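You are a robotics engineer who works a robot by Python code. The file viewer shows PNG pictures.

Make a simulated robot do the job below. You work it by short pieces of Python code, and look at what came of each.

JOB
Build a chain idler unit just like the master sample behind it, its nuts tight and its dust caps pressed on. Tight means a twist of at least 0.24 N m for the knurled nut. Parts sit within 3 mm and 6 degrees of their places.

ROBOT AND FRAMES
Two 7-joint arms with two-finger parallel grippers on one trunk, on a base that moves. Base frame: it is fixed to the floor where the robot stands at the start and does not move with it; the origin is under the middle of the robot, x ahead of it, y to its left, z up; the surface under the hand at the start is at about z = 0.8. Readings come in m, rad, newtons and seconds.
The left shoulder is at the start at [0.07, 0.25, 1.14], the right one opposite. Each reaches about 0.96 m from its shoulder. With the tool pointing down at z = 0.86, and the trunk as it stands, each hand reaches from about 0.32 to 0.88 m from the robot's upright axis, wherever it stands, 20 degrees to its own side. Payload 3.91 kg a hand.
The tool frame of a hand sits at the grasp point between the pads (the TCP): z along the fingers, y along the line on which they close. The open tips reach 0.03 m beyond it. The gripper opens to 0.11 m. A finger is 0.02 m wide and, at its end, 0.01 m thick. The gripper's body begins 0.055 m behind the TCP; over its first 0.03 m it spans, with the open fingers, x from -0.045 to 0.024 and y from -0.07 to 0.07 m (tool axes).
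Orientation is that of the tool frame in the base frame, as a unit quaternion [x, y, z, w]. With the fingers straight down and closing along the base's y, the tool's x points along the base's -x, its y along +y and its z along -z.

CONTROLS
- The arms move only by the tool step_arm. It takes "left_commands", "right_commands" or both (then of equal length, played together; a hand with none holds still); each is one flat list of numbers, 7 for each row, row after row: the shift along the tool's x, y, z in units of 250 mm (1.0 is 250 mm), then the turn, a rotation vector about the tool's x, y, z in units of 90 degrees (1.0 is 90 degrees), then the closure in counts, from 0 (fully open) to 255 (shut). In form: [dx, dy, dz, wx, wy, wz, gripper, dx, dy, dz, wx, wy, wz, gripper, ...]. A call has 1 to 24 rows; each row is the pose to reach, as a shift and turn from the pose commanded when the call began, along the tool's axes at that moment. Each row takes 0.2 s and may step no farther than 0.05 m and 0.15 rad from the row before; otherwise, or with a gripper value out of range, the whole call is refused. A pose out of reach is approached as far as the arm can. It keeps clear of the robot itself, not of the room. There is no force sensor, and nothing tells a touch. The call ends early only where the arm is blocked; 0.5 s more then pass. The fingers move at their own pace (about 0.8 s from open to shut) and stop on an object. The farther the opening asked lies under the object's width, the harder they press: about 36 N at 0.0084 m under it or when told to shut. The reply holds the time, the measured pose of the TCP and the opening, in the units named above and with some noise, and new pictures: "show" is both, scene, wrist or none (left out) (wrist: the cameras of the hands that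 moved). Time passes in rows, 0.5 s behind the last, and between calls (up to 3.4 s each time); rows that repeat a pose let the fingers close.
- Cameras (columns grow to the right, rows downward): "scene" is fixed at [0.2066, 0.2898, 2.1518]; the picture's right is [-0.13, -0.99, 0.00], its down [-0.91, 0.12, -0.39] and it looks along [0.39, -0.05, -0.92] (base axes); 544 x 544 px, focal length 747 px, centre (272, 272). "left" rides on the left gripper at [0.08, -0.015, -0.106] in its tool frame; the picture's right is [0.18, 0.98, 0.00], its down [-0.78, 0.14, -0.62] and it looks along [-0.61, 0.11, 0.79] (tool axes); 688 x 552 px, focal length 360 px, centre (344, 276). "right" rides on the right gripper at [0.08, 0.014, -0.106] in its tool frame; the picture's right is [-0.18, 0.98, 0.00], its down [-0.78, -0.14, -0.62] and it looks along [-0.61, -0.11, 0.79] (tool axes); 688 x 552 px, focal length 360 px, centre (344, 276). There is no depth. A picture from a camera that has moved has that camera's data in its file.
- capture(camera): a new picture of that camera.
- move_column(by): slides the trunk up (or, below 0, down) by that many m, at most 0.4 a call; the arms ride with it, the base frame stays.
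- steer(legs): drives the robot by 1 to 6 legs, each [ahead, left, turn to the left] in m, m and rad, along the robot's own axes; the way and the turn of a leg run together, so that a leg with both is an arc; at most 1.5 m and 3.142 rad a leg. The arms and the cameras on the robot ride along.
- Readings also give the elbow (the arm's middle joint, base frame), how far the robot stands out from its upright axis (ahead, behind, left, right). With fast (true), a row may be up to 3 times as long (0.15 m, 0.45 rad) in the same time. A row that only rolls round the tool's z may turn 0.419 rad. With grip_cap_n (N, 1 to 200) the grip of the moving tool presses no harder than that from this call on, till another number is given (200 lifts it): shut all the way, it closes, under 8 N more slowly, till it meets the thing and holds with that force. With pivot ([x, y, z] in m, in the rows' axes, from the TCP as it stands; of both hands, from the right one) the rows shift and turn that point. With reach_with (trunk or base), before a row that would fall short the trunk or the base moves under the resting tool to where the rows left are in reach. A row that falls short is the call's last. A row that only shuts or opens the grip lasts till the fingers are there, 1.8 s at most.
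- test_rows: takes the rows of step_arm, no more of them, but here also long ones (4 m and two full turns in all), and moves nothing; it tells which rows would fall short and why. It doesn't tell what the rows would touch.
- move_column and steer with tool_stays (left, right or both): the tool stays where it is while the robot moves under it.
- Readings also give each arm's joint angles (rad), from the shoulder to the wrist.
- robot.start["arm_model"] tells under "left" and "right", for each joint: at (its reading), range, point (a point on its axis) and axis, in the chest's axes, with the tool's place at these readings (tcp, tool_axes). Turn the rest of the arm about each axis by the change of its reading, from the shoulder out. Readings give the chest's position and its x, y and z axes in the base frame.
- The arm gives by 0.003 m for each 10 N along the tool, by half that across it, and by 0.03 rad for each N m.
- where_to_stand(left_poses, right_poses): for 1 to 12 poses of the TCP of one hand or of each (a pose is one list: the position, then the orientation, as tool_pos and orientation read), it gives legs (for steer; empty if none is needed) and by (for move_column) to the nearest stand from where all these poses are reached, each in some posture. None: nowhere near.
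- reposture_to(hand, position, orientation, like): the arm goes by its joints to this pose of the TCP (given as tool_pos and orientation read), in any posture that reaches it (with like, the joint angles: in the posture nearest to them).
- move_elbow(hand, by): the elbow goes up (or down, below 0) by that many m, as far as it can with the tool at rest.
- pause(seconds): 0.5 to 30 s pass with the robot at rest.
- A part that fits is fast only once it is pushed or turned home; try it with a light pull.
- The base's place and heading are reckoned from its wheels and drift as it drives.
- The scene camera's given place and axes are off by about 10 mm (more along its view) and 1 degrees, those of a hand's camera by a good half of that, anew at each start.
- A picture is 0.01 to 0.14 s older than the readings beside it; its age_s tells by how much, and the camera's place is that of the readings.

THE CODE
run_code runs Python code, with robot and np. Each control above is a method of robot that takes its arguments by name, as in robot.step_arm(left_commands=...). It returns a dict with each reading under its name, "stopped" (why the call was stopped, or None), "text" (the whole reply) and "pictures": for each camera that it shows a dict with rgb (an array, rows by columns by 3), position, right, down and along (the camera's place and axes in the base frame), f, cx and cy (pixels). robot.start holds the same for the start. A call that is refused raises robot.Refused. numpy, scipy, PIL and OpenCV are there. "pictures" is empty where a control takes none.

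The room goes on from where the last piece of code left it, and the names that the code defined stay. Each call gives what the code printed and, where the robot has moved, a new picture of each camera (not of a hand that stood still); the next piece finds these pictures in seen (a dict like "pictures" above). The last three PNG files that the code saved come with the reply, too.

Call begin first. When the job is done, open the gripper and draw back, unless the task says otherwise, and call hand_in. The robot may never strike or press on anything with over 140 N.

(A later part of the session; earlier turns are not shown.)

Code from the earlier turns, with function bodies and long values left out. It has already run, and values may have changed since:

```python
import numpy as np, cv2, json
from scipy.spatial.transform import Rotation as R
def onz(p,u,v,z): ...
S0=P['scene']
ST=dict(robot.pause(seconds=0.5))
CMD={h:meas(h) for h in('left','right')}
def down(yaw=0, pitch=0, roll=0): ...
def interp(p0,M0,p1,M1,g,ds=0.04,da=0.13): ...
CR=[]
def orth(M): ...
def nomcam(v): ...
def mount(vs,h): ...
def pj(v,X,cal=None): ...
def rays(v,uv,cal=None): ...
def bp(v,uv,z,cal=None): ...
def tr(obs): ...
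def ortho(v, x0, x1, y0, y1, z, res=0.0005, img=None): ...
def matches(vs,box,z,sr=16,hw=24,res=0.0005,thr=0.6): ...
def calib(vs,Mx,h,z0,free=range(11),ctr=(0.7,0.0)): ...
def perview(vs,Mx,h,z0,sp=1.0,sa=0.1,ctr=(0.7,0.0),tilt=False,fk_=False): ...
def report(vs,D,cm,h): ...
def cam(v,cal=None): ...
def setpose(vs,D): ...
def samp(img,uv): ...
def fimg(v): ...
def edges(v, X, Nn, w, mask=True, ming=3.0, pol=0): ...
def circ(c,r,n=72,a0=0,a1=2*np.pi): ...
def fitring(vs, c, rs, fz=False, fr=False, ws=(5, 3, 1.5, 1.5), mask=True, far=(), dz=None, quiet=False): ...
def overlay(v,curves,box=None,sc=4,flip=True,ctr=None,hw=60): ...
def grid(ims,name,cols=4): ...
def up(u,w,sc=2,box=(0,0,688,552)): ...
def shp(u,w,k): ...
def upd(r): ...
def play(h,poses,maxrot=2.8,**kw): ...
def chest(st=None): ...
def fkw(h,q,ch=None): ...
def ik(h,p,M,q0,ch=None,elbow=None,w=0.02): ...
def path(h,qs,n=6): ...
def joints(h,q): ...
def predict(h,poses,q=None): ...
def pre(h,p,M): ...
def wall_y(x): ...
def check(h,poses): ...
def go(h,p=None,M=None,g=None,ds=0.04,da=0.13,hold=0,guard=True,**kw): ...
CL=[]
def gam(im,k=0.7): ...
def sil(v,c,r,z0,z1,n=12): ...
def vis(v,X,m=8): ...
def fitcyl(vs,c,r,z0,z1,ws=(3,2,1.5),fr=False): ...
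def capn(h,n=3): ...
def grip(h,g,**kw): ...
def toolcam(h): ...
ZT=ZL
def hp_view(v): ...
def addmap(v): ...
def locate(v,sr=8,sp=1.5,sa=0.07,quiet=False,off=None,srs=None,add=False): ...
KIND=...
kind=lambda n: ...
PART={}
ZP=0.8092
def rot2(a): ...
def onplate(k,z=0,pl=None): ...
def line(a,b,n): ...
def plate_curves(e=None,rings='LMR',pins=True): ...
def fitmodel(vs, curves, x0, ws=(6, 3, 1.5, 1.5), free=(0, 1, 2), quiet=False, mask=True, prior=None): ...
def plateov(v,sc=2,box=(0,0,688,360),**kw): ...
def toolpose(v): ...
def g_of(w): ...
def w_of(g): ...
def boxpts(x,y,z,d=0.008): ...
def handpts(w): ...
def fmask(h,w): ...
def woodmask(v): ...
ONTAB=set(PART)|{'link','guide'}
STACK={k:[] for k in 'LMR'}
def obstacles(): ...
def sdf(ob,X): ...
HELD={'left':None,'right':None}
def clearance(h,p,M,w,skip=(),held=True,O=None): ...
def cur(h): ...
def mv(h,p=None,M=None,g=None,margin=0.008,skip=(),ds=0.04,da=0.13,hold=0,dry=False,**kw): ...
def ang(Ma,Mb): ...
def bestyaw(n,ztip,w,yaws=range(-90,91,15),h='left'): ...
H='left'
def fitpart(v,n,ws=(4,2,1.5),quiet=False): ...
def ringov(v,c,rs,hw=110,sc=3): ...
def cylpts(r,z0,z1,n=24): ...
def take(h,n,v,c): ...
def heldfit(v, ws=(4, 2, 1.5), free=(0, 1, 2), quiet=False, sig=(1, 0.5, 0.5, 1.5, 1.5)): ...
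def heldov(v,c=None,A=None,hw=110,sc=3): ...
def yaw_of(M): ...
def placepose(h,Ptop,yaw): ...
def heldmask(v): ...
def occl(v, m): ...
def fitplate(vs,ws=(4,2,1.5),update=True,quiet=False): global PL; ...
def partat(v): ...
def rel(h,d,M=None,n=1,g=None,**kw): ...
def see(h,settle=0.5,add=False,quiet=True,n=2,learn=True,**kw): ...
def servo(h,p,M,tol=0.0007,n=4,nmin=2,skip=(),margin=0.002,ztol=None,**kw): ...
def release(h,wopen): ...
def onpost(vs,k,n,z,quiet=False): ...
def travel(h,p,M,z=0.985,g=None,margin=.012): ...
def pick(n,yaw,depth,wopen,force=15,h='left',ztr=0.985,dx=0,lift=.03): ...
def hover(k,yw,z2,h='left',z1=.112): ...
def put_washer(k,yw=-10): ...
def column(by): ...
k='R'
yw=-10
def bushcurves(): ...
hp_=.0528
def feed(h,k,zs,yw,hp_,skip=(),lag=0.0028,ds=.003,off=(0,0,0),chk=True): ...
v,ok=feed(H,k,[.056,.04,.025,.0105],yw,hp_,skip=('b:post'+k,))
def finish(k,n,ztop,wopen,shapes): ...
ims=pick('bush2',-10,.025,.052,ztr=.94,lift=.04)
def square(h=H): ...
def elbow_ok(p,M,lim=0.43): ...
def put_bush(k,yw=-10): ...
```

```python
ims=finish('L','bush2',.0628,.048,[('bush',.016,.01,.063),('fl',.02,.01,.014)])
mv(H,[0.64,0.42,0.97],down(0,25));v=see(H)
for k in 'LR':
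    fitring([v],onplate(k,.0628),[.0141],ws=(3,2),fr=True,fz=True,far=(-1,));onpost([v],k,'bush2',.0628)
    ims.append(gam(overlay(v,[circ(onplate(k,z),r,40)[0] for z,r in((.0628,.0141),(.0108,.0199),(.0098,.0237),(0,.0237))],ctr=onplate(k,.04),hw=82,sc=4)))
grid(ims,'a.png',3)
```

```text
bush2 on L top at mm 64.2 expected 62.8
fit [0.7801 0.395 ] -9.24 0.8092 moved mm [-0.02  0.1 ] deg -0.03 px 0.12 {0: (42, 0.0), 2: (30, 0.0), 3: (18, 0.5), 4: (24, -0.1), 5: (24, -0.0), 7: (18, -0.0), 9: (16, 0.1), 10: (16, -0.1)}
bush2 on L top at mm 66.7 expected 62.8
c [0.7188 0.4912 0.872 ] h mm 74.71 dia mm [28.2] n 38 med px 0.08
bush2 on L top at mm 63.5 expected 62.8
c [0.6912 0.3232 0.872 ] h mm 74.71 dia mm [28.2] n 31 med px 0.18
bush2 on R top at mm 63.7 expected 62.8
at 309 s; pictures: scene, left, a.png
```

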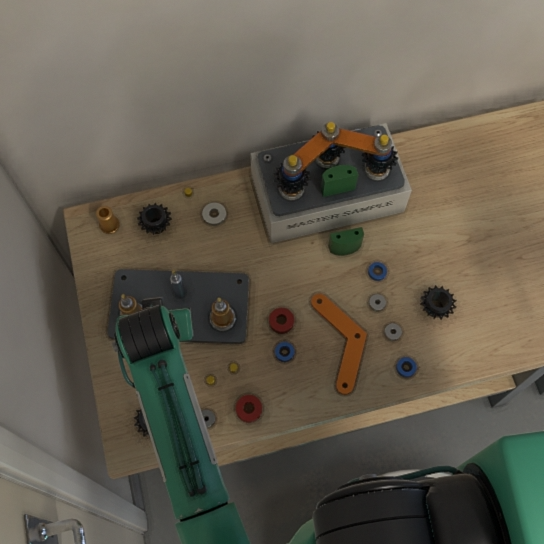

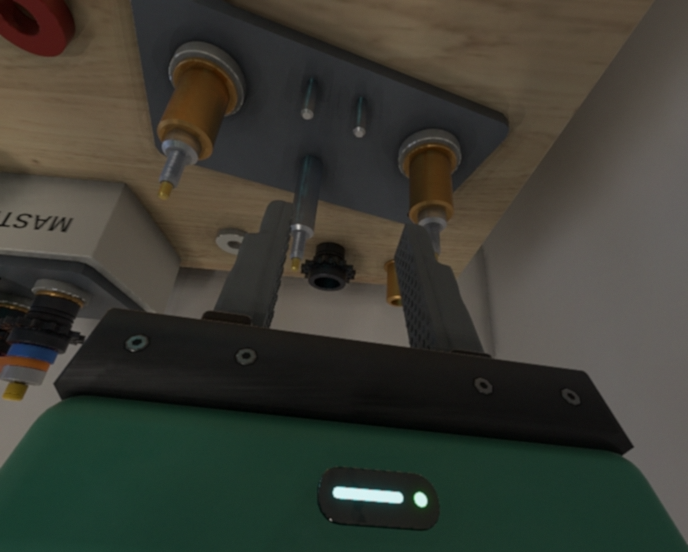

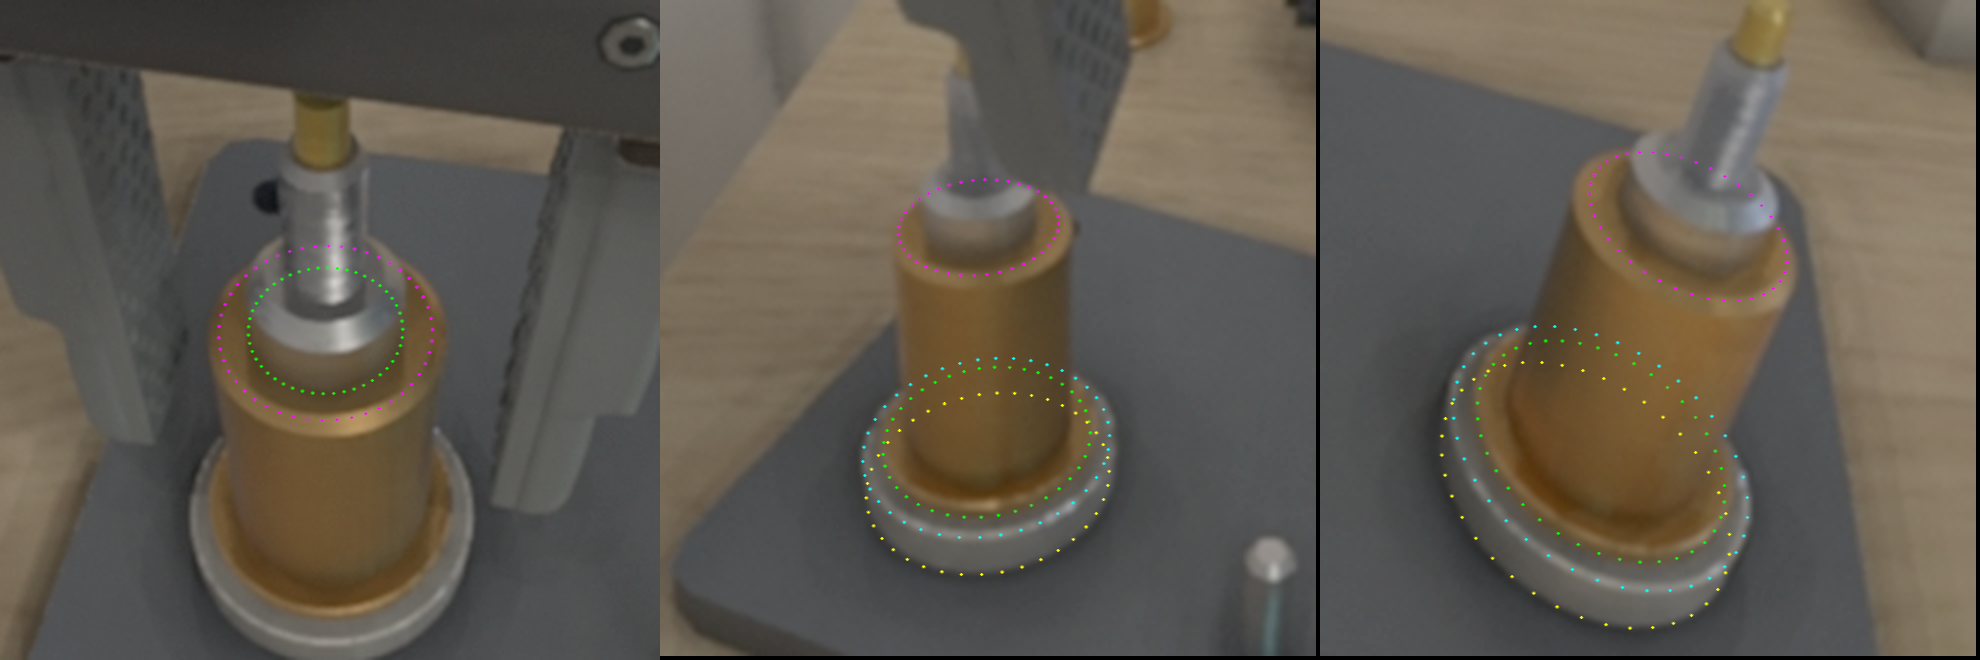

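```python
ims=[]
c=PART['spr2']
for v in (CR[9],CR[6]):
    ims.append(gam(overlay(v,[circ(c+[0,0,z],r,40)[0] for z,r in((0,.023),(-.010,.023),(-.020,.034),(-.0475,.019))],ctr=c-[0,0,.02],hw=85,sc=4),.45))
c=PART['spr3'];v=CL[3]
ims.append(gam(overlay(v,[circ(c+[0,0,z],r,40)[0] for z,r in((0,.023),(-.010,.023),(-.020,.034),(-.0475,.019))],ctr=c-[0,0,.02],hw=85,sc=4),.45))
grid(ims,'a.png',3)
bestyaw('spr3',ZT+.039,.064,range(-90,91,30))
for y in (0,-30,45,90): pre(H,[0.512,0.463,0.87],down(y))
```

```text
-90 [(0.0745, 'f:nut3'), (0.0946, 'f:cap2'), (0.1099, 'f:plate')]
-60 [(0.0574, 'f:nut3'), (0.1134, 'f:cap2'), (0.1142, 'f:plate')]
-30 [(0.043, 'f:nut3'), (0.0962, 'f:cap2'), (0.1055, 'f:red2')]
0 [(0.042, 'f:nut3'), (0.0799, 'f:cap2'), (0.1038, 'f:red2')]
30 [(0.0454, 'f:nut3'), (0.0778, 'f:cap2'), (0.1049, 'f:red2')]
60 [(0.0623, 'f:nut3'), (0.0791, 'f:cap2'), (0.1102, 'f:plate')]
90 [(0.0745, 'f:nut3'), (0.0946, 'f:cap2'), (0.1099, 'f:plate')]
pred q [-0.21  0.42  0.29  1.57  0.46 -1.48 -0.26] err 0.0 elb [0.16  0.358 1.111] max y 0.358
pred q [-0.25  0.55  0.15  1.57  0.58 -1.41 -0.66] err 0.0 elb [0.154 0.403 1.137] max y 0.403
pred q [-0.12  0.21  0.5   1.57  0.24 -1.56  0.3 ] err 0.0 elb [0.188 0.285 1.082] max y 0.322
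pred q [ 0.01  0.03  0.73  1.57  0.01 -1.59  0.84] err 0.0 elb [0.236 0.215 1.071] max y 0.318
at 309 s; pictures: none, as the robot has not moved
```

View /workdir/runs/start0/a.png

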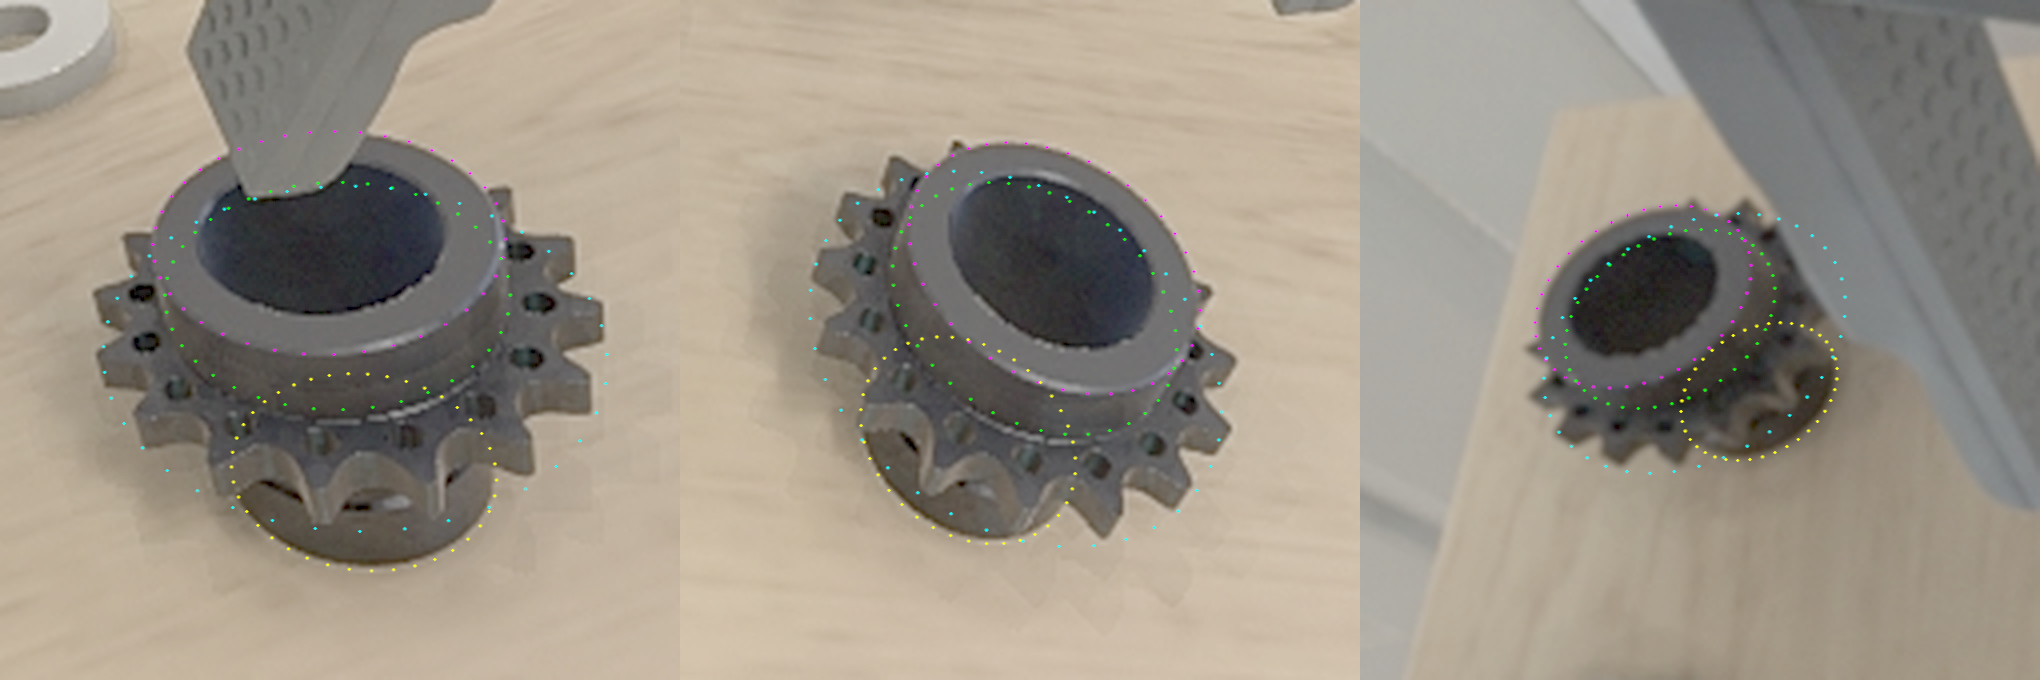

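```python
KIND['spr']['h']=.0475
for n in('spr1','spr2','spr3'): PART[n][2]=ZT+.0475
def sprcurves(): return [(circ([0,0,0],.023,72),0),(circ([0,0,0],.0162,72),0)]
mv(H,[0.57,0.44,0.95],down(0))
ims=pick('spr3',0,.009,.064,force=20,ztr=.93,lift=.04);grid([gam(i) for i in ims],'s1.png')
```

```text
clear [(0.0417, 'f:nut3'), (0.0797, 'f:cap2'), (0.1037, 'f:red2')]
fit [0.5122 0.4632] 0.0 0.84479 moved mm [-0.07  0.1 ] deg 0.0 px 0.3 {0: (64, -0.3), 1: (72, -0.2)}
servo 4 err mm [-0.17  0.11 -1.2 ] deg [ 0.13 -0.24  0.18]
fit [0.5129 0.4632] 0.0 0.84479 moved mm [0.78 0.03] deg 0.0 px 0.22 {0: (46, -0.0), 1: (72, -0.1)}
w 0.0453 in tool [-0.61  0.02 20.41] tilt [0.06 0.05]
held shift mm [ 0.04 -0.09 -0.13] tilt [0. 0. 0.] n [46, 64] res 0.37 c [-0.57 -0.07 20.29]
left pos [0.512  0.4626 0.9066] err mm [-1.6  2.6  0.5] deg [0.12 0.06 0.04] w 0.0453 q [-0.243, 0.436, 0.316, 1.682, 0.482, -1.569, -0.234] elb [0.1511, 0.3659, 1.118] chest [0.154, -0.0585, 1.4702]
at 322 s; pictures: scene, left, s1.png
```

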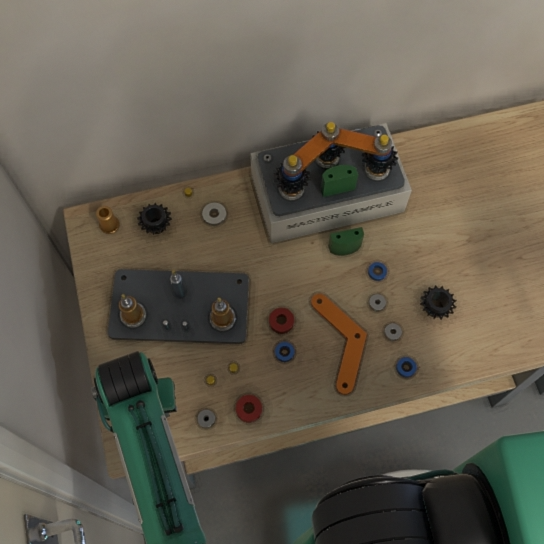

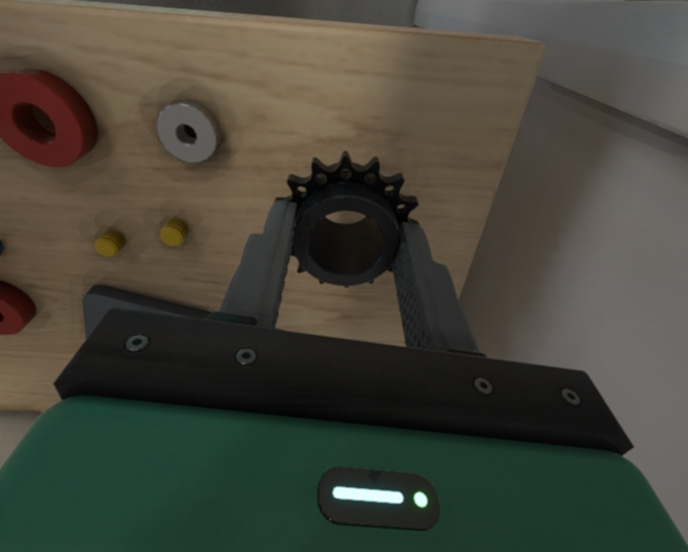

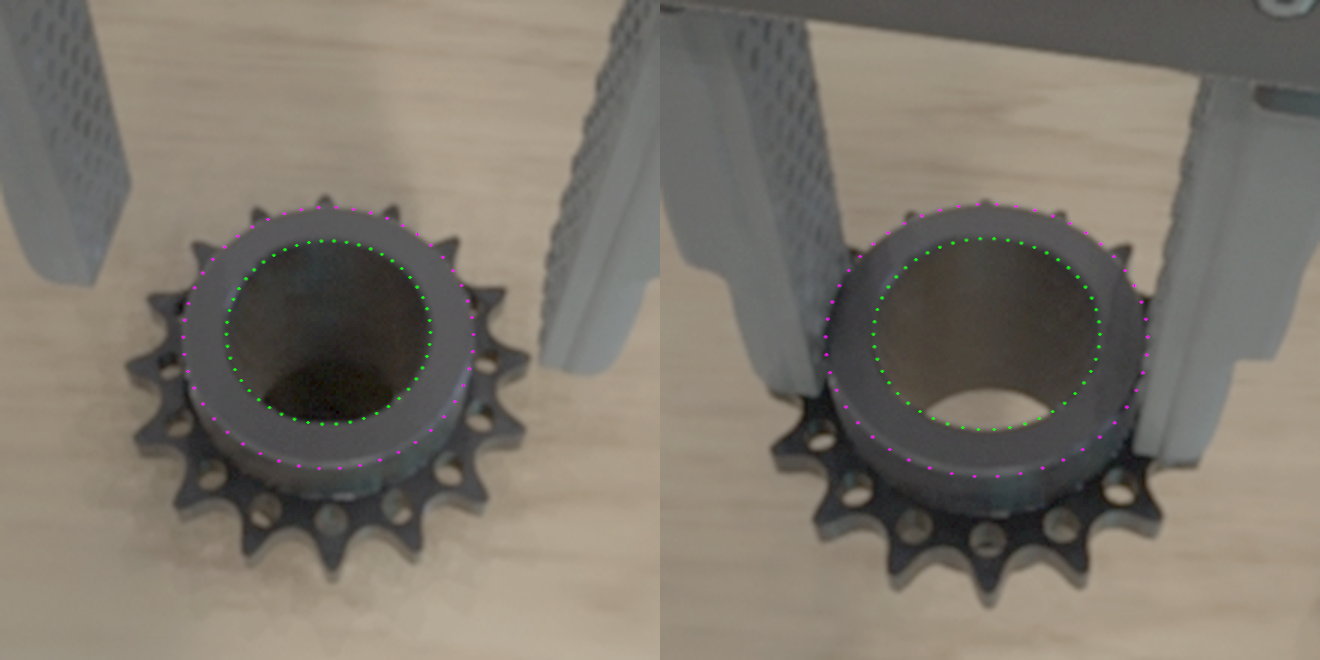

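```python
def sprcurves():
    d=HELD[H]['A'].T@np.array([-1.,0,0]);a=np.arctan2(d[1],d[0])
    return [(circ([0,0,0],.023,72),0),(circ([0,0,0],.0162,72),0),(circ([0,0,-.0472],.0162,24,a-.55,a+.55),0)]
def put_spr(k,yw=-10):
    n=HELD[H]['n'];hp_=.0475;square();HELD[H]['curves']=sprcurves()
    v=see(H);heldfit(v,free=(0,1,3,4),sig=(1,.5,.2,2,2))
    v=hover(k,yw,.069);ims=[heldov(v)]
    v,ok=feed(H,k,[.061,.052,.035,.0145],yw,hp_,skip=('b:post'+k,'f:st'+k));ims+=[heldov(v)]
    if ok: ims+=finish(k,n,.0607,.064,[('hub',.023,.049,.061),('teeth',.034,.04,.049)])
    return [gam(i) for i in ims]
grid(put_spr('L'),'s2.png')
```

```text
held shift mm [-0.07 -0.07  0.  ] tilt [ 0.22 -0.49  0.  ] n [46, 66, 24] res 0.25 c [-0.68 -0.05 20.41]
fit [0.7801 0.395 ] -9.19 0.8092 moved mm [-0.01 -0.05] deg 0.05 px 0.12 {0: (32, 0.0), 2: (14, 0.1), 3: (19, 0.3), 5: (24, 0.1), 7: (18, -0.0), 9: (16, 0.0), 10: (16, -0.0)}
servo 4 err mm [-1.05  0.04  1.81] deg [-0.1   0.04  0.37]
fit [0.7801 0.3949] -9.22 0.8092 moved mm [ 0.05 -0.04] deg -0.03 px 0.13 {0: (29, 0.1), 2: (13, 0.1), 3: (18, 0.3), 5: (24, 0.0), 7: (18, 0.0), 9: (16, 0.1), 10: (16, 0.0)}
held shift mm [-0.1  -0.18 -0.01] tilt [0. 0. 0.] n [47, 69, 24] res 0.47 c [-0.71 -0.16 20.41]
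servo 5 err mm [0.2  0.24 0.42] deg [ 0.19 -0.28 -0.1 ]
part at [  0.3    0.31 116.93]
left pos [0.717  0.4909 0.9479] err mm [-2.   3.5  1.8] deg [ 0.13 -0.06 -0.12] w 0.0453 q [0.344, 0.538, 0.03, 1.173, 0.489, -1.573, -0.401] elb [0.3551, 0.3953, 1.1513] chest [0.155, -0.0591, 1.4691]
z 61.0 dev [-0.7 -0.3  0.2] [ 0.2  -0.33 -0.1 ] slip [ 0.  -0.1 -0. ] plate [0.1 0. ] w 0.0453
z 52.0 dev [-1.4 -0.7  0.4] [ 0.22 -0.37 -0.1 ] slip [ 0.  -0.1 -0. ] plate [ 0. -0.] w 0.0453
z 35.0 dev [-0.5 -0.4 -1.1] [ 0.21 -0.35 -0.1 ] slip [0.  0.  0.1] plate [ 0. -0.] w 0.0453
z 14.5 dev [-0.7 -0.2 -0.5] [ 0.21 -0.35 -0.07] slip [0.  0.1 0.1] plate [ 0. -0.] w 0.0453
spr3 on L top at mm 60.7 expected 60.699999999999996
fit [0.7801 0.395 ] -9.24 0.8092 moved mm [0.05 0.04] deg -0.02 px 0.14 {0: (44, 0.1), 2: (24, -0.0), 3: (18, 0.3), 4: (24, -0.0), 5: (24, 0.0), 7: (9, -0.0), 9: (16, 0.2), 10: (16, 0.1)}
spr3 on L top at mm 61.1 expected 60.699999999999996
at 348 s; pictures: scene, left, s2.png
```

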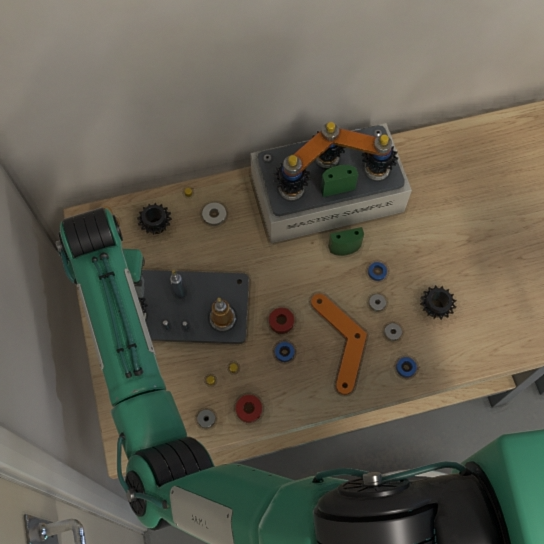

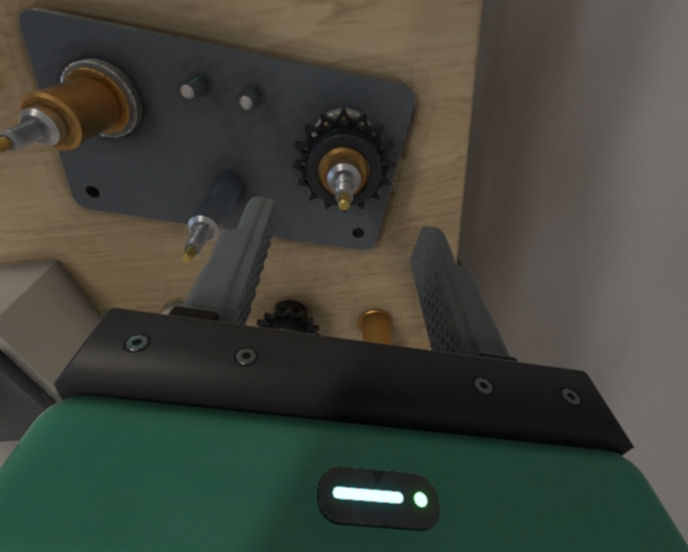

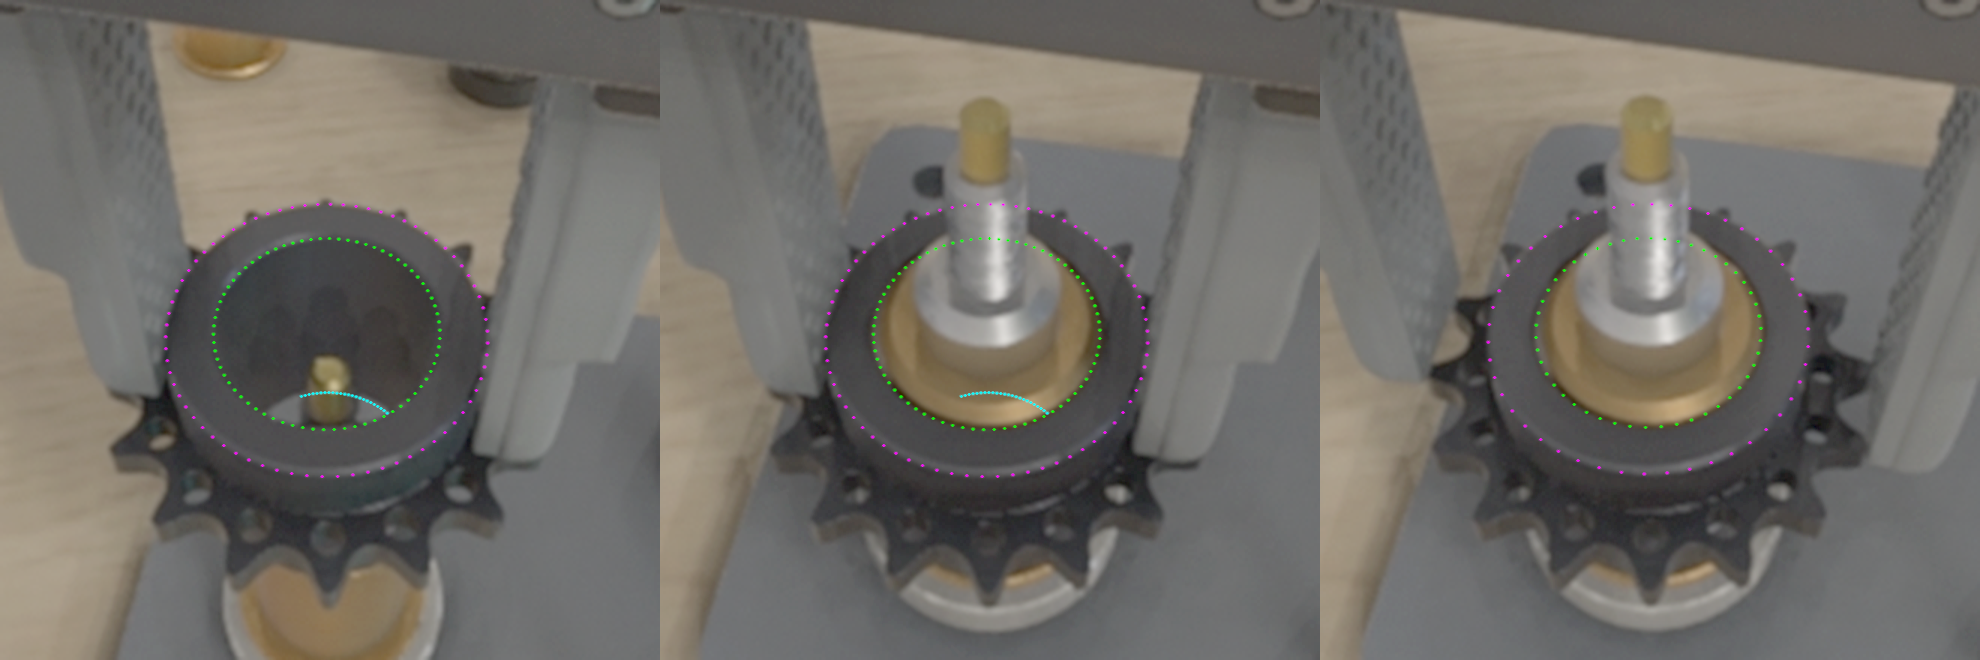

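```python
mv(H,[0.69,0.25,0.98]);mv(H,[0.66,-0.02,0.95],down(-10))
ims=pick('spr2',-10,.009,.064,force=20,ztr=.94,lift=.04)
ims=[gam(i) for i in ims]
mv(H,[0.665,-0.06,0.97]);mv(H,[0.68,0.2,1.005])
ims+=put_spr('R');grid(ims,'s3.png',3)
```

```text
clear [(0.0504, 'f:nut2'), (0.0586, 'f:nut1'), (0.0763, 'f:blue1')]
fit [ 0.6653 -0.0822] 0.0 0.84479 moved mm [-0.1   0.07] deg 0.0 px 0.26 {0: (65, -0.1), 1: (65, 0.1)}
servo 2 err mm [-0.07 -0.76 -0.23] deg [0.07 0.06 0.25]
fit [ 0.6653 -0.0834] 0.0 0.84479 moved mm [ 0.01 -1.17] deg 0.0 px 0.3 {0: (44, -0.1), 1: (57, -0.1)}
w 0.0457 in tool [-0.04 -0.07 20.82] tilt [0.33 0.27]
held shift mm [ 0.08 -0.18 -0.25] tilt [0. 0. 0.] n [44, 61] res 0.4 c [ 0.04 -0.24 20.56]
left pos [ 0.6634 -0.0853  0.9091] err mm [-4.   2.2  3. ] deg [0.28 0.05 0.15] w 0.0457 q [0.305, -0.141, -0.588, 1.297, 0.054, -1.634, 0.433] elb [0.3552, 0.1255, 1.0983] chest [0.1555, -0.0602, 1.4692]
held shift mm [-0.12 -0.05  0.  ] tilt [-0.13 -0.55  0.  ] n [45, 66, 24] res 0.37 c [-0.16 -0.12 20.82]
fit [0.7801 0.3947] -9.23 0.8092 moved mm [-0.04 -0.25] deg 0.01 px 0.16 {0: (21, -0.1), 2: (10, -0.2), 3: (20, -0.1), 4: (24, 0.2), 7: (12, -0.0), 9: (16, 0.0), 10: (16, 0.0)}
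servo 2 err mm [-0.02  0.5   0.66] deg [ 0.06  0.07 -0.29]
fit [0.7802 0.3947] -9.19 0.8092 moved mm [0.08 0.03] deg 0.04 px 0.19 {0: (18, -0.2), 2: (9, -0.2), 3: (20, -0.7), 4: (24, 0.2), 7: (11, 0.0), 9: (16, 0.0), 10: (16, 0.0)}
held shift mm [-0.07 -0.15 -0.23] tilt [0. 0. 0.] n [47, 62, 24] res 0.53 c [-0.11 -0.22 20.59]
servo 3 err mm [-0.63  0.3  -0.16] deg [-0.29 -0.12  0.02]
part at [ -0.59   0.19 116.34]
left pos [0.6905 0.3225 0.9477] err mm [-2.6  3.2  0.5] deg [-0.2   0.09 -0.1 ] w 0.0457 q [0.218, 0.415, -0.133, 1.515, 0.44, -1.684, -0.077] elb [0.3179, 0.3511, 1.1168] chest [0.1554, -0.058, 1.4696]
z 61.0 dev [-1.2 -0.2  0.9] [-0.28 -0.12  0.02] slip [ 0.  -0.2 -0.6] plate [-0.1  0.1] w 0.0457
z 52.0 dev [-0.7 -0.2  0.6] [-0.29 -0.1   0.01] slip [ 0. -0. -0.] plate [-0.   0.1] w 0.0457
z 35.0 dev [-0.6 -0.2  1.4] [-0.31 -0.13  0.  ] slip [0.  0.1 0.2] plate [-0.1  0.2] w 0.0457
z 14.5 dev [-0.5 -0.1 -0.3] [-0.3  -0.1   0.02] slip [0.  0.  0.1] plate [-0.1  0.2] w 0.0457
spr2 on R top at mm 60.6 expected 60.699999999999996
fit [0.7801 0.3948] -9.2 0.8092 moved mm [-0.05  0.11] deg -0.01 px 0.14 {0: (41, 0.1), 2: (9, -0.0), 3: (22, -0.4), 4: (24, 0.2), 5: (24, 0.0), 9: (16, -0.1), 10: (16, 0.1)}
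spr2 on R top at mm 61.1 expected 60.699999999999996
at 384 s; pictures: scene, left, s3.png
```

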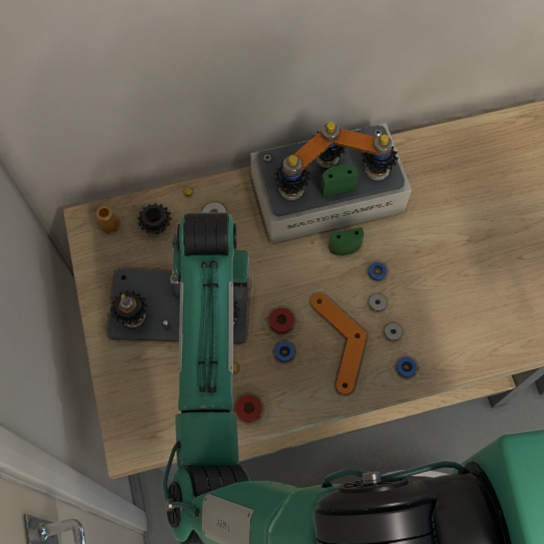

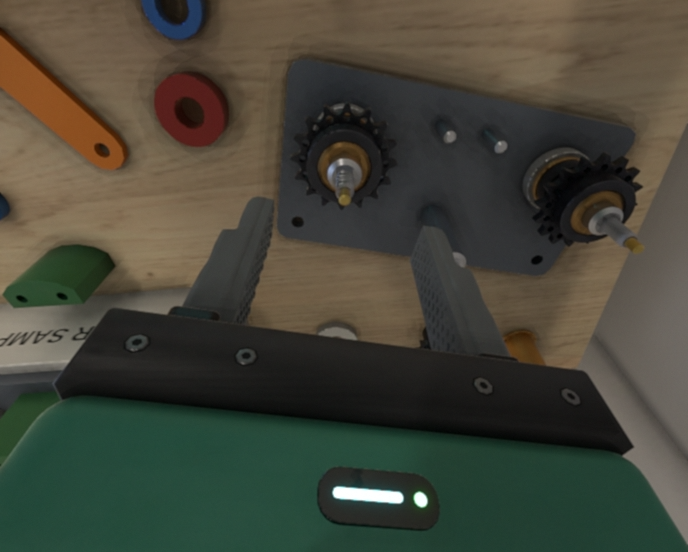

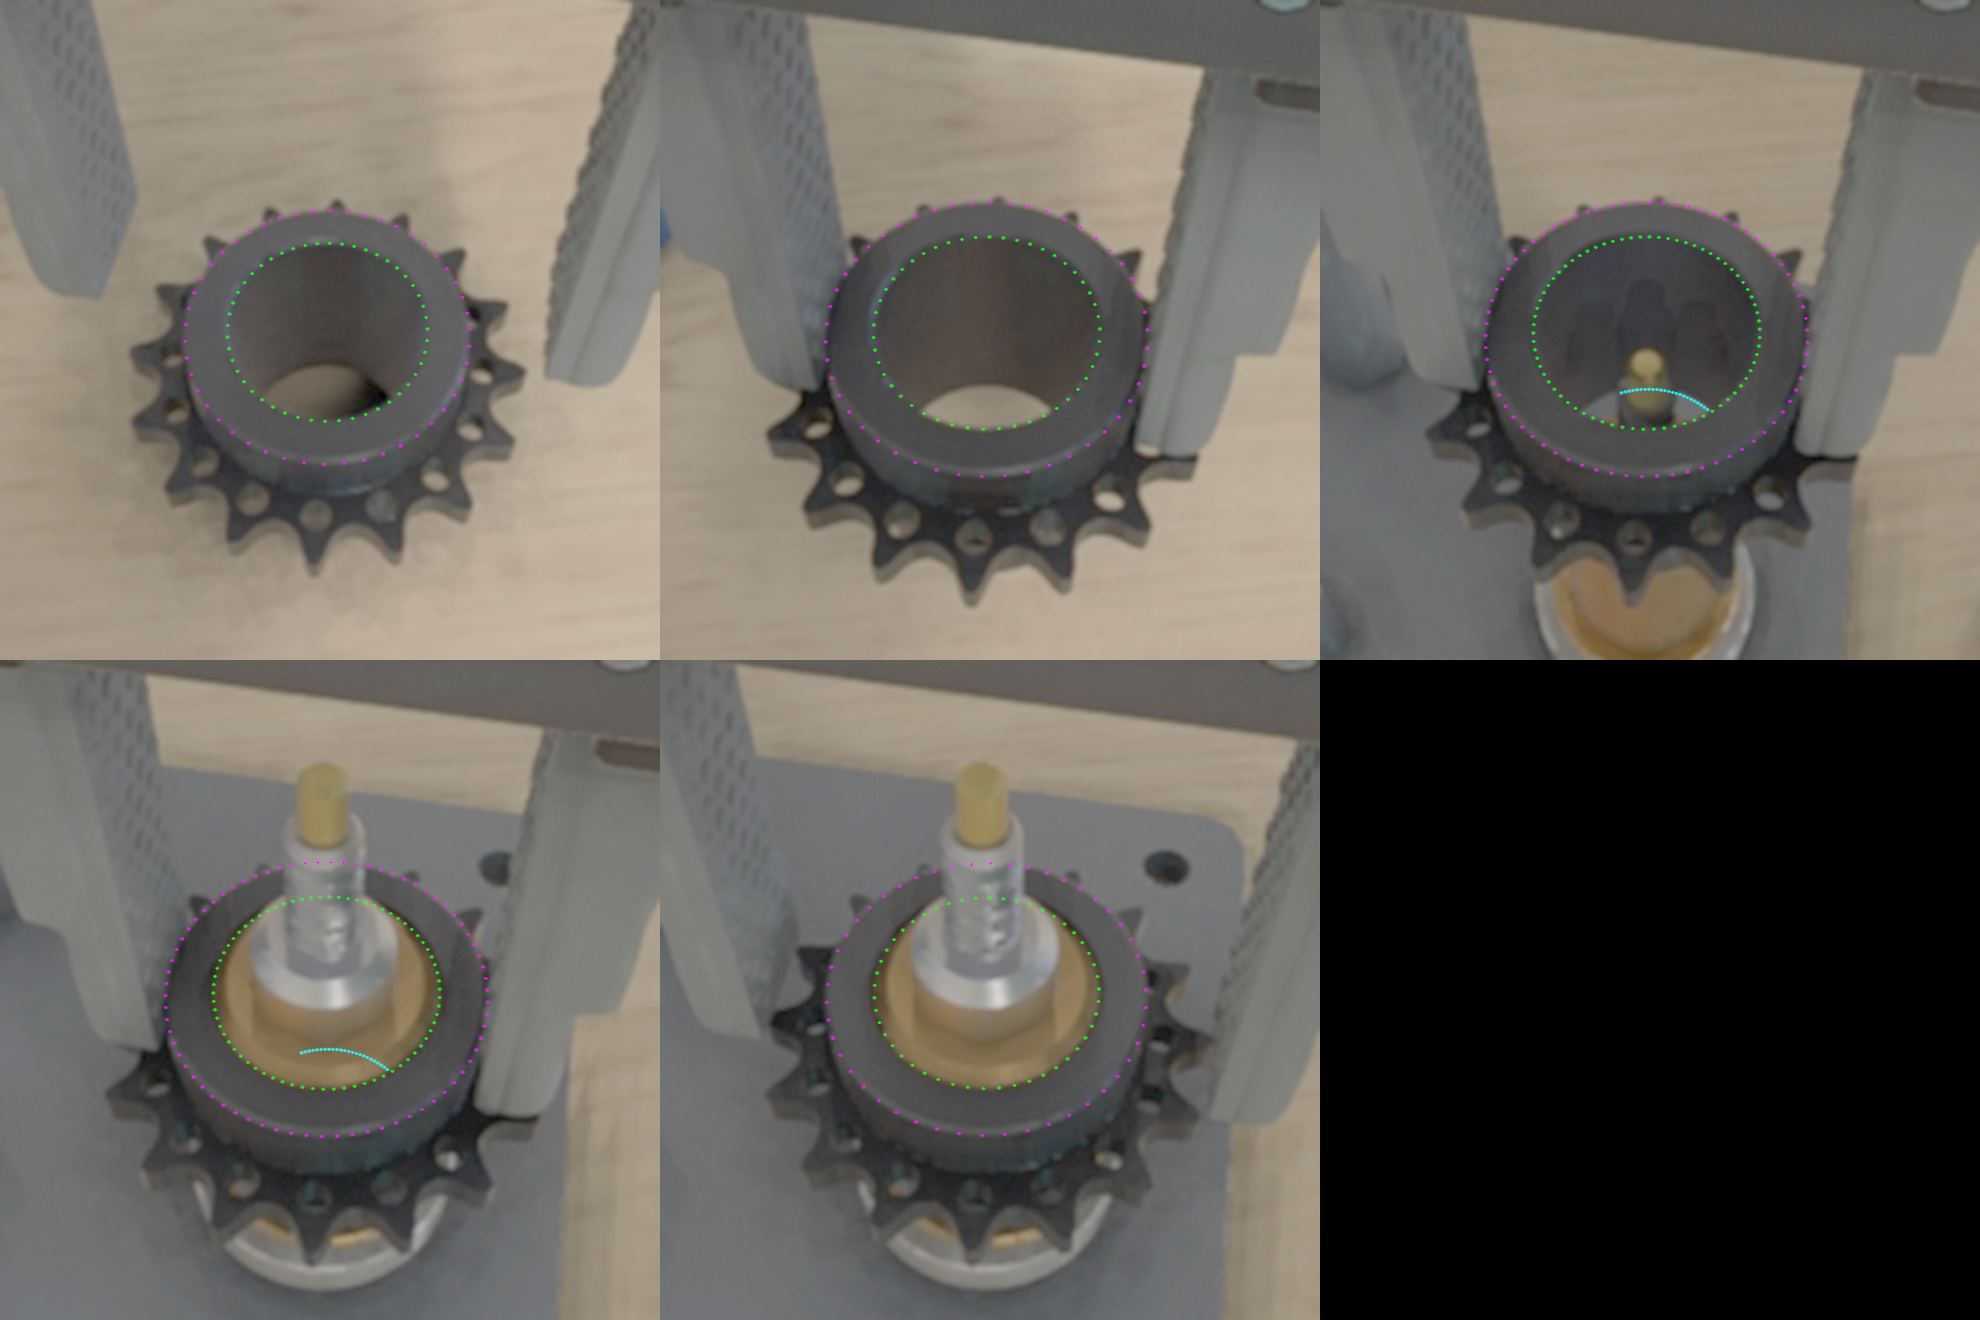

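```python
KIND['blue']['h']=.0106
for n in('blue1','blue2','blue3'): PART[n][2]=ZT+.0106
def put_blue(k,yw=-10):
    n=HELD[H]['n'];hp_=.0106;square()
    v=hover(k,yw,.080)
    v,ok=feed(H,k,[.070,.0638],yw,hp_,skip=('b:post'+k,'f:st'+k));ims=[heldov(v)]
    if ok: ims+=finish(k,n,.0738,.052,[('blue',.018,.063,.074)])
    return [gam(i) for i in ims]
mv(H,[0.64,0.23,0.97],down(0))
ims=pick('blue3',0,.0075,.054,ztr=.95)
ims+=put_blue('R');grid(ims,'s4.png',4)
```

```text
clear [(0.0294, 'b:stRhub'), (0.0306, 'b:stRteeth'), (0.0317, 'f:red1')]
fit [0.6135 0.2154] 0.0 0.80789 moved mm [0.06 0.02] deg 0.0 px 0.15 {0: (42, -0.1), 1: (34, 0.0)}
servo 4 err mm [ 0.39 -0.6   1.15] deg [-0.21  0.18  0.07]
fit [0.6144 0.2153] 0.0 0.80789 moved mm [ 0.9  -0.13] deg 0.0 px 0.14 {0: (22, -0.1), 1: (34, -0.0)}
w 0.0325 in tool [-0.37  0.12 23.15] tilt [ 0.11 -0.13]
held shift mm [ 0.4  -0.17 -0.44] tilt [0. 0. 0.] n [22, 35] res 0.45 c [ 0.04 -0.05 22.71]
left pos [0.6139 0.2136 0.8639] err mm [-2.2  1.5  1.7] deg [0.01 0.21 0.25] w 0.0325 q [0.024, 0.25, -0.215, 1.578, 0.251, -1.548, 0.209] elb [0.248, 0.2896, 1.0841] chest [0.155, -0.0597, 1.47]
fit [0.7802 0.3949] -9.18 0.8092 moved mm [0.01 0.02] deg 0.02 px 0.13 {0: (31, -0.0), 2: (8, 0.0), 3: (30, -0.3), 4: (24, 0.2), 5: (16, 0.0), 7: (18, -0.0), 9: (16, -0.1), 10: (16, 0.1)}
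servo 4 err mm [ 0.36 -0.41 -1.43] deg [0.2  0.05 0.05]
fit [0.7801 0.3949] -9.16 0.8092 moved mm [-0.03  0.01] deg 0.02 px 0.15 {0: (35, -0.0), 2: (8, 0.1), 3: (30, -0.2), 4: (24, 0.1), 5: (15, 0.0), 7: (18, 0.0), 9: (16, 0.1), 10: (16, 0.1)}
held shift mm [0. 0. 0.] tilt [0. 0. 0.] n [0, 0] res 0.0 c [-0.37  0.12 23.15]
Traceback (most recent call last):
  File "code54", line 6, in put_blue
    v=hover(k,yw,.080)
  File "code40", line 25, in hover
    p,M=placepose(h,onplate(k,z2+hp_),yw);v=servo(h,p,M,ds=.006,nmin=3,n=5,skip=('h:post'+k,'h:st'+k))
                                            ~~~~~^^^^^^^^^^^^^^^^^^^^^^^^^^^^^^^^^^^^^^^^^^^^^^^^^^^^^
  File "code38", line 19, in servo
    mv(h,p,M,skip=skip,margin=margin,**kw);v=see(h);e=v['tp'][0]-p;a=ang(v['tp'][1],M)
    ~~^^^^^^^^^^^^^^^^^^^^^^^^^^^^^^^^^^^^
  File "code32", line 77, in mv
    if cl[0]<margin: raise RuntimeError('clearance '+str(cl))
                     ^^^^^^^^^^^^^^^^^^^^^^^^^^^^^^^^^^^^^^^^
RuntimeError: clearance (-0.0033, 'f:postRt')
at 405 s; pictures: scene, left
```

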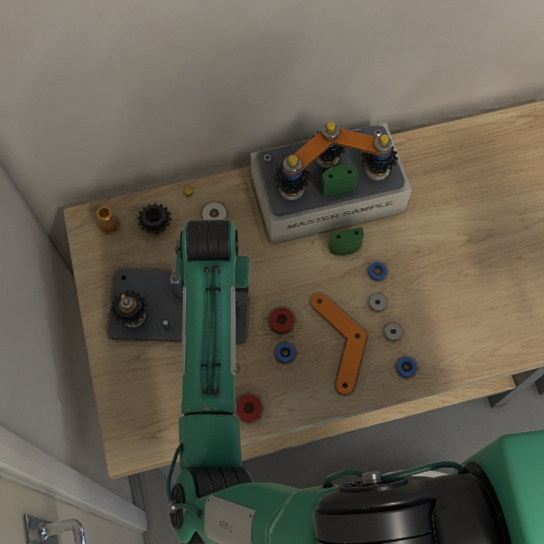

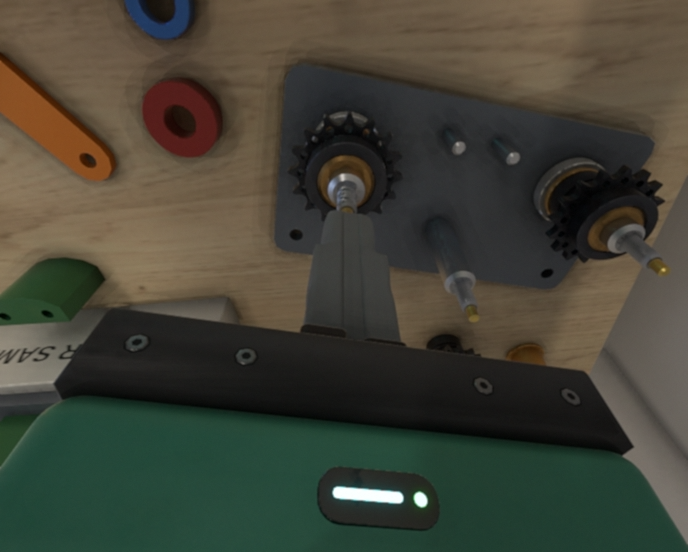

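```python
HELD[H]=None;ONTAB.add('blue3');print(ST['left_grip_width'])
mv(H,np.r_[cur(H)[0][:2],0.98],margin=.001);grip(H,g_of(.056))
sc=seen['scene'];PART['blue3'][:2]+=(onz(sc,285.5,352.5,.808)-onz(S0,284,351,.808))[:2]*0
mv(H,[0.615,0.215,0.96],down(0));mv(H,[0.615,0.215,0.90]);v=see(H)
PART['blue3']=fitpart(v,'blue3',ws=(10,6,3,1.5));print(PART['blue3'])
grid([gam(ringov(v,PART['blue3'],KIND['blue']['rs']))],'s5.png')
```

```text
0.0
fit [0.6113 0.2146] 0.0 0.80789 moved mm [-2.2  -0.78] deg 0.0 px 0.15 {0: (42, -0.1), 1: (34, 0.0)}
[0.6113 0.2146 0.8079]
at 411 s; pictures: scene, left, s5.png
```

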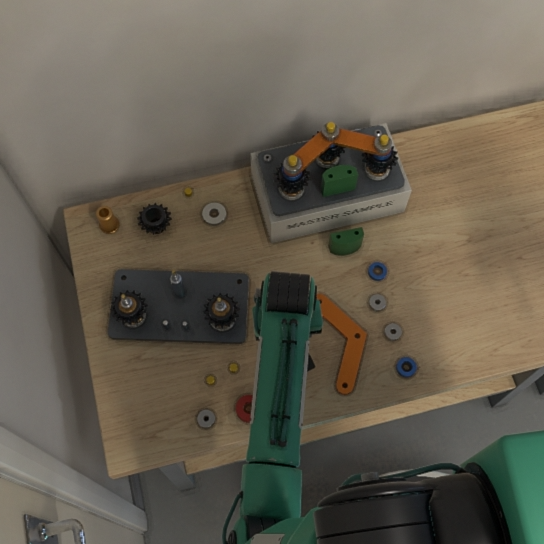

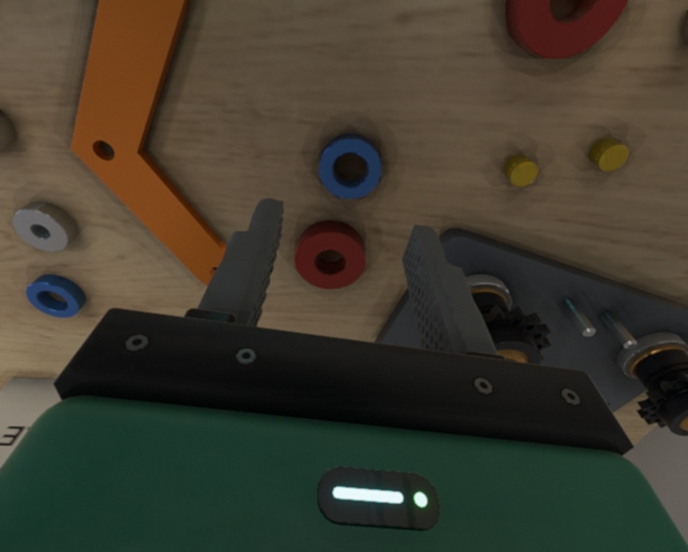

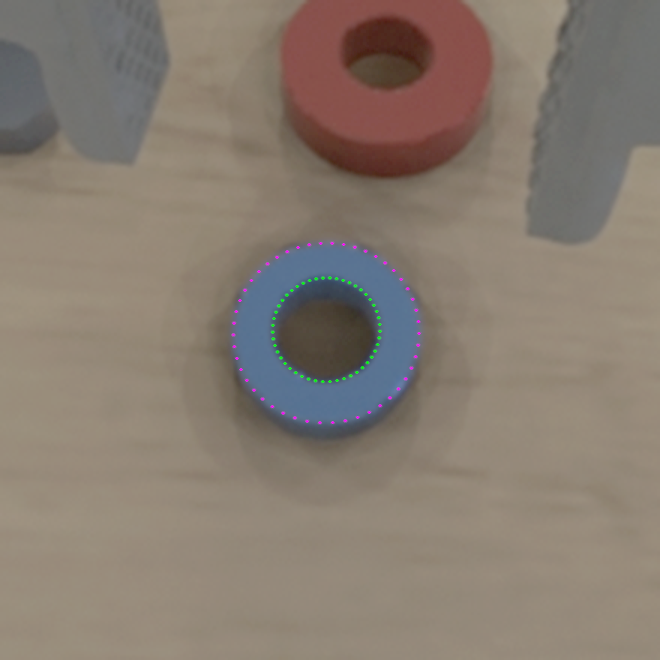

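```python
n='blue3';c=PART[n];M=down(0);pg=np.r_[c[:2],ZT+.0012+.03]
mv(H,pg+[0,0,.012],M,ds=.02);see(H);see(H)
v=servo(H,pg,M,tol=.0007,ztol=.0005,n=6,margin=.002,ds=.006,skip=('table',))
w=grip(H,255,grip_cap_n=6);print('w',w)
for i in range(3): upd(robot.pause(seconds=1));print(ST['left_grip_width'])
v1=see(H,learn=False);c1=fitpart(v1,n);take(H,n,v1,c1);print(HELD[H]['c']*1000)
mv(H,cur(H)[0]+[0,0,.005],skip=('table','h:'),margin=.001,ds=.003)
ims=[gam(heldov(v1))]
for i in range(4):
    v=see(H,settle=1.5,learn=False);print(v['w'],end=' ');heldfit(v,free=(1,2),sig=(1,1,3,1,1))
ims+=[gam(heldov(v))];grid(ims,'s6.png')
```

```text
servo 6 err mm [-0.37  0.05 -0.11] deg [0.01 0.02 0.18]
w 0.0354
0.0354
0.0354
0.0354
fit [0.6112 0.215 ] 0.0 0.80789 moved mm [-0.06  0.43] deg 0.0 px 0.18 {0: (25, -0.2), 1: (34, -0.0)}
[-0.1914  0.1071 20.4885]
0.0354 held shift mm [ 0.   -0.08 -0.13] tilt [0. 0. 0.] n [25, 36] res 0.27 c [-0.19  0.03 20.35]
0.0354 held shift mm [ 0.   -0.1  -0.15] tilt [0. 0. 0.] n [25, 36] res 0.28 c [-0.19  0.01 20.34]
0.0354 held shift mm [ 0.   -0.09 -0.15] tilt [0. 0. 0.] n [25, 36] res 0.26 c [-0.19  0.02 20.33]
0.0354 held shift mm [ 0.   -0.1  -0.15] tilt [0. 0. 0.] n [25, 36] res 0.27 c [-0.19  0.01 20.34]
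at 432 s; pictures: scene, left, s6.png
```

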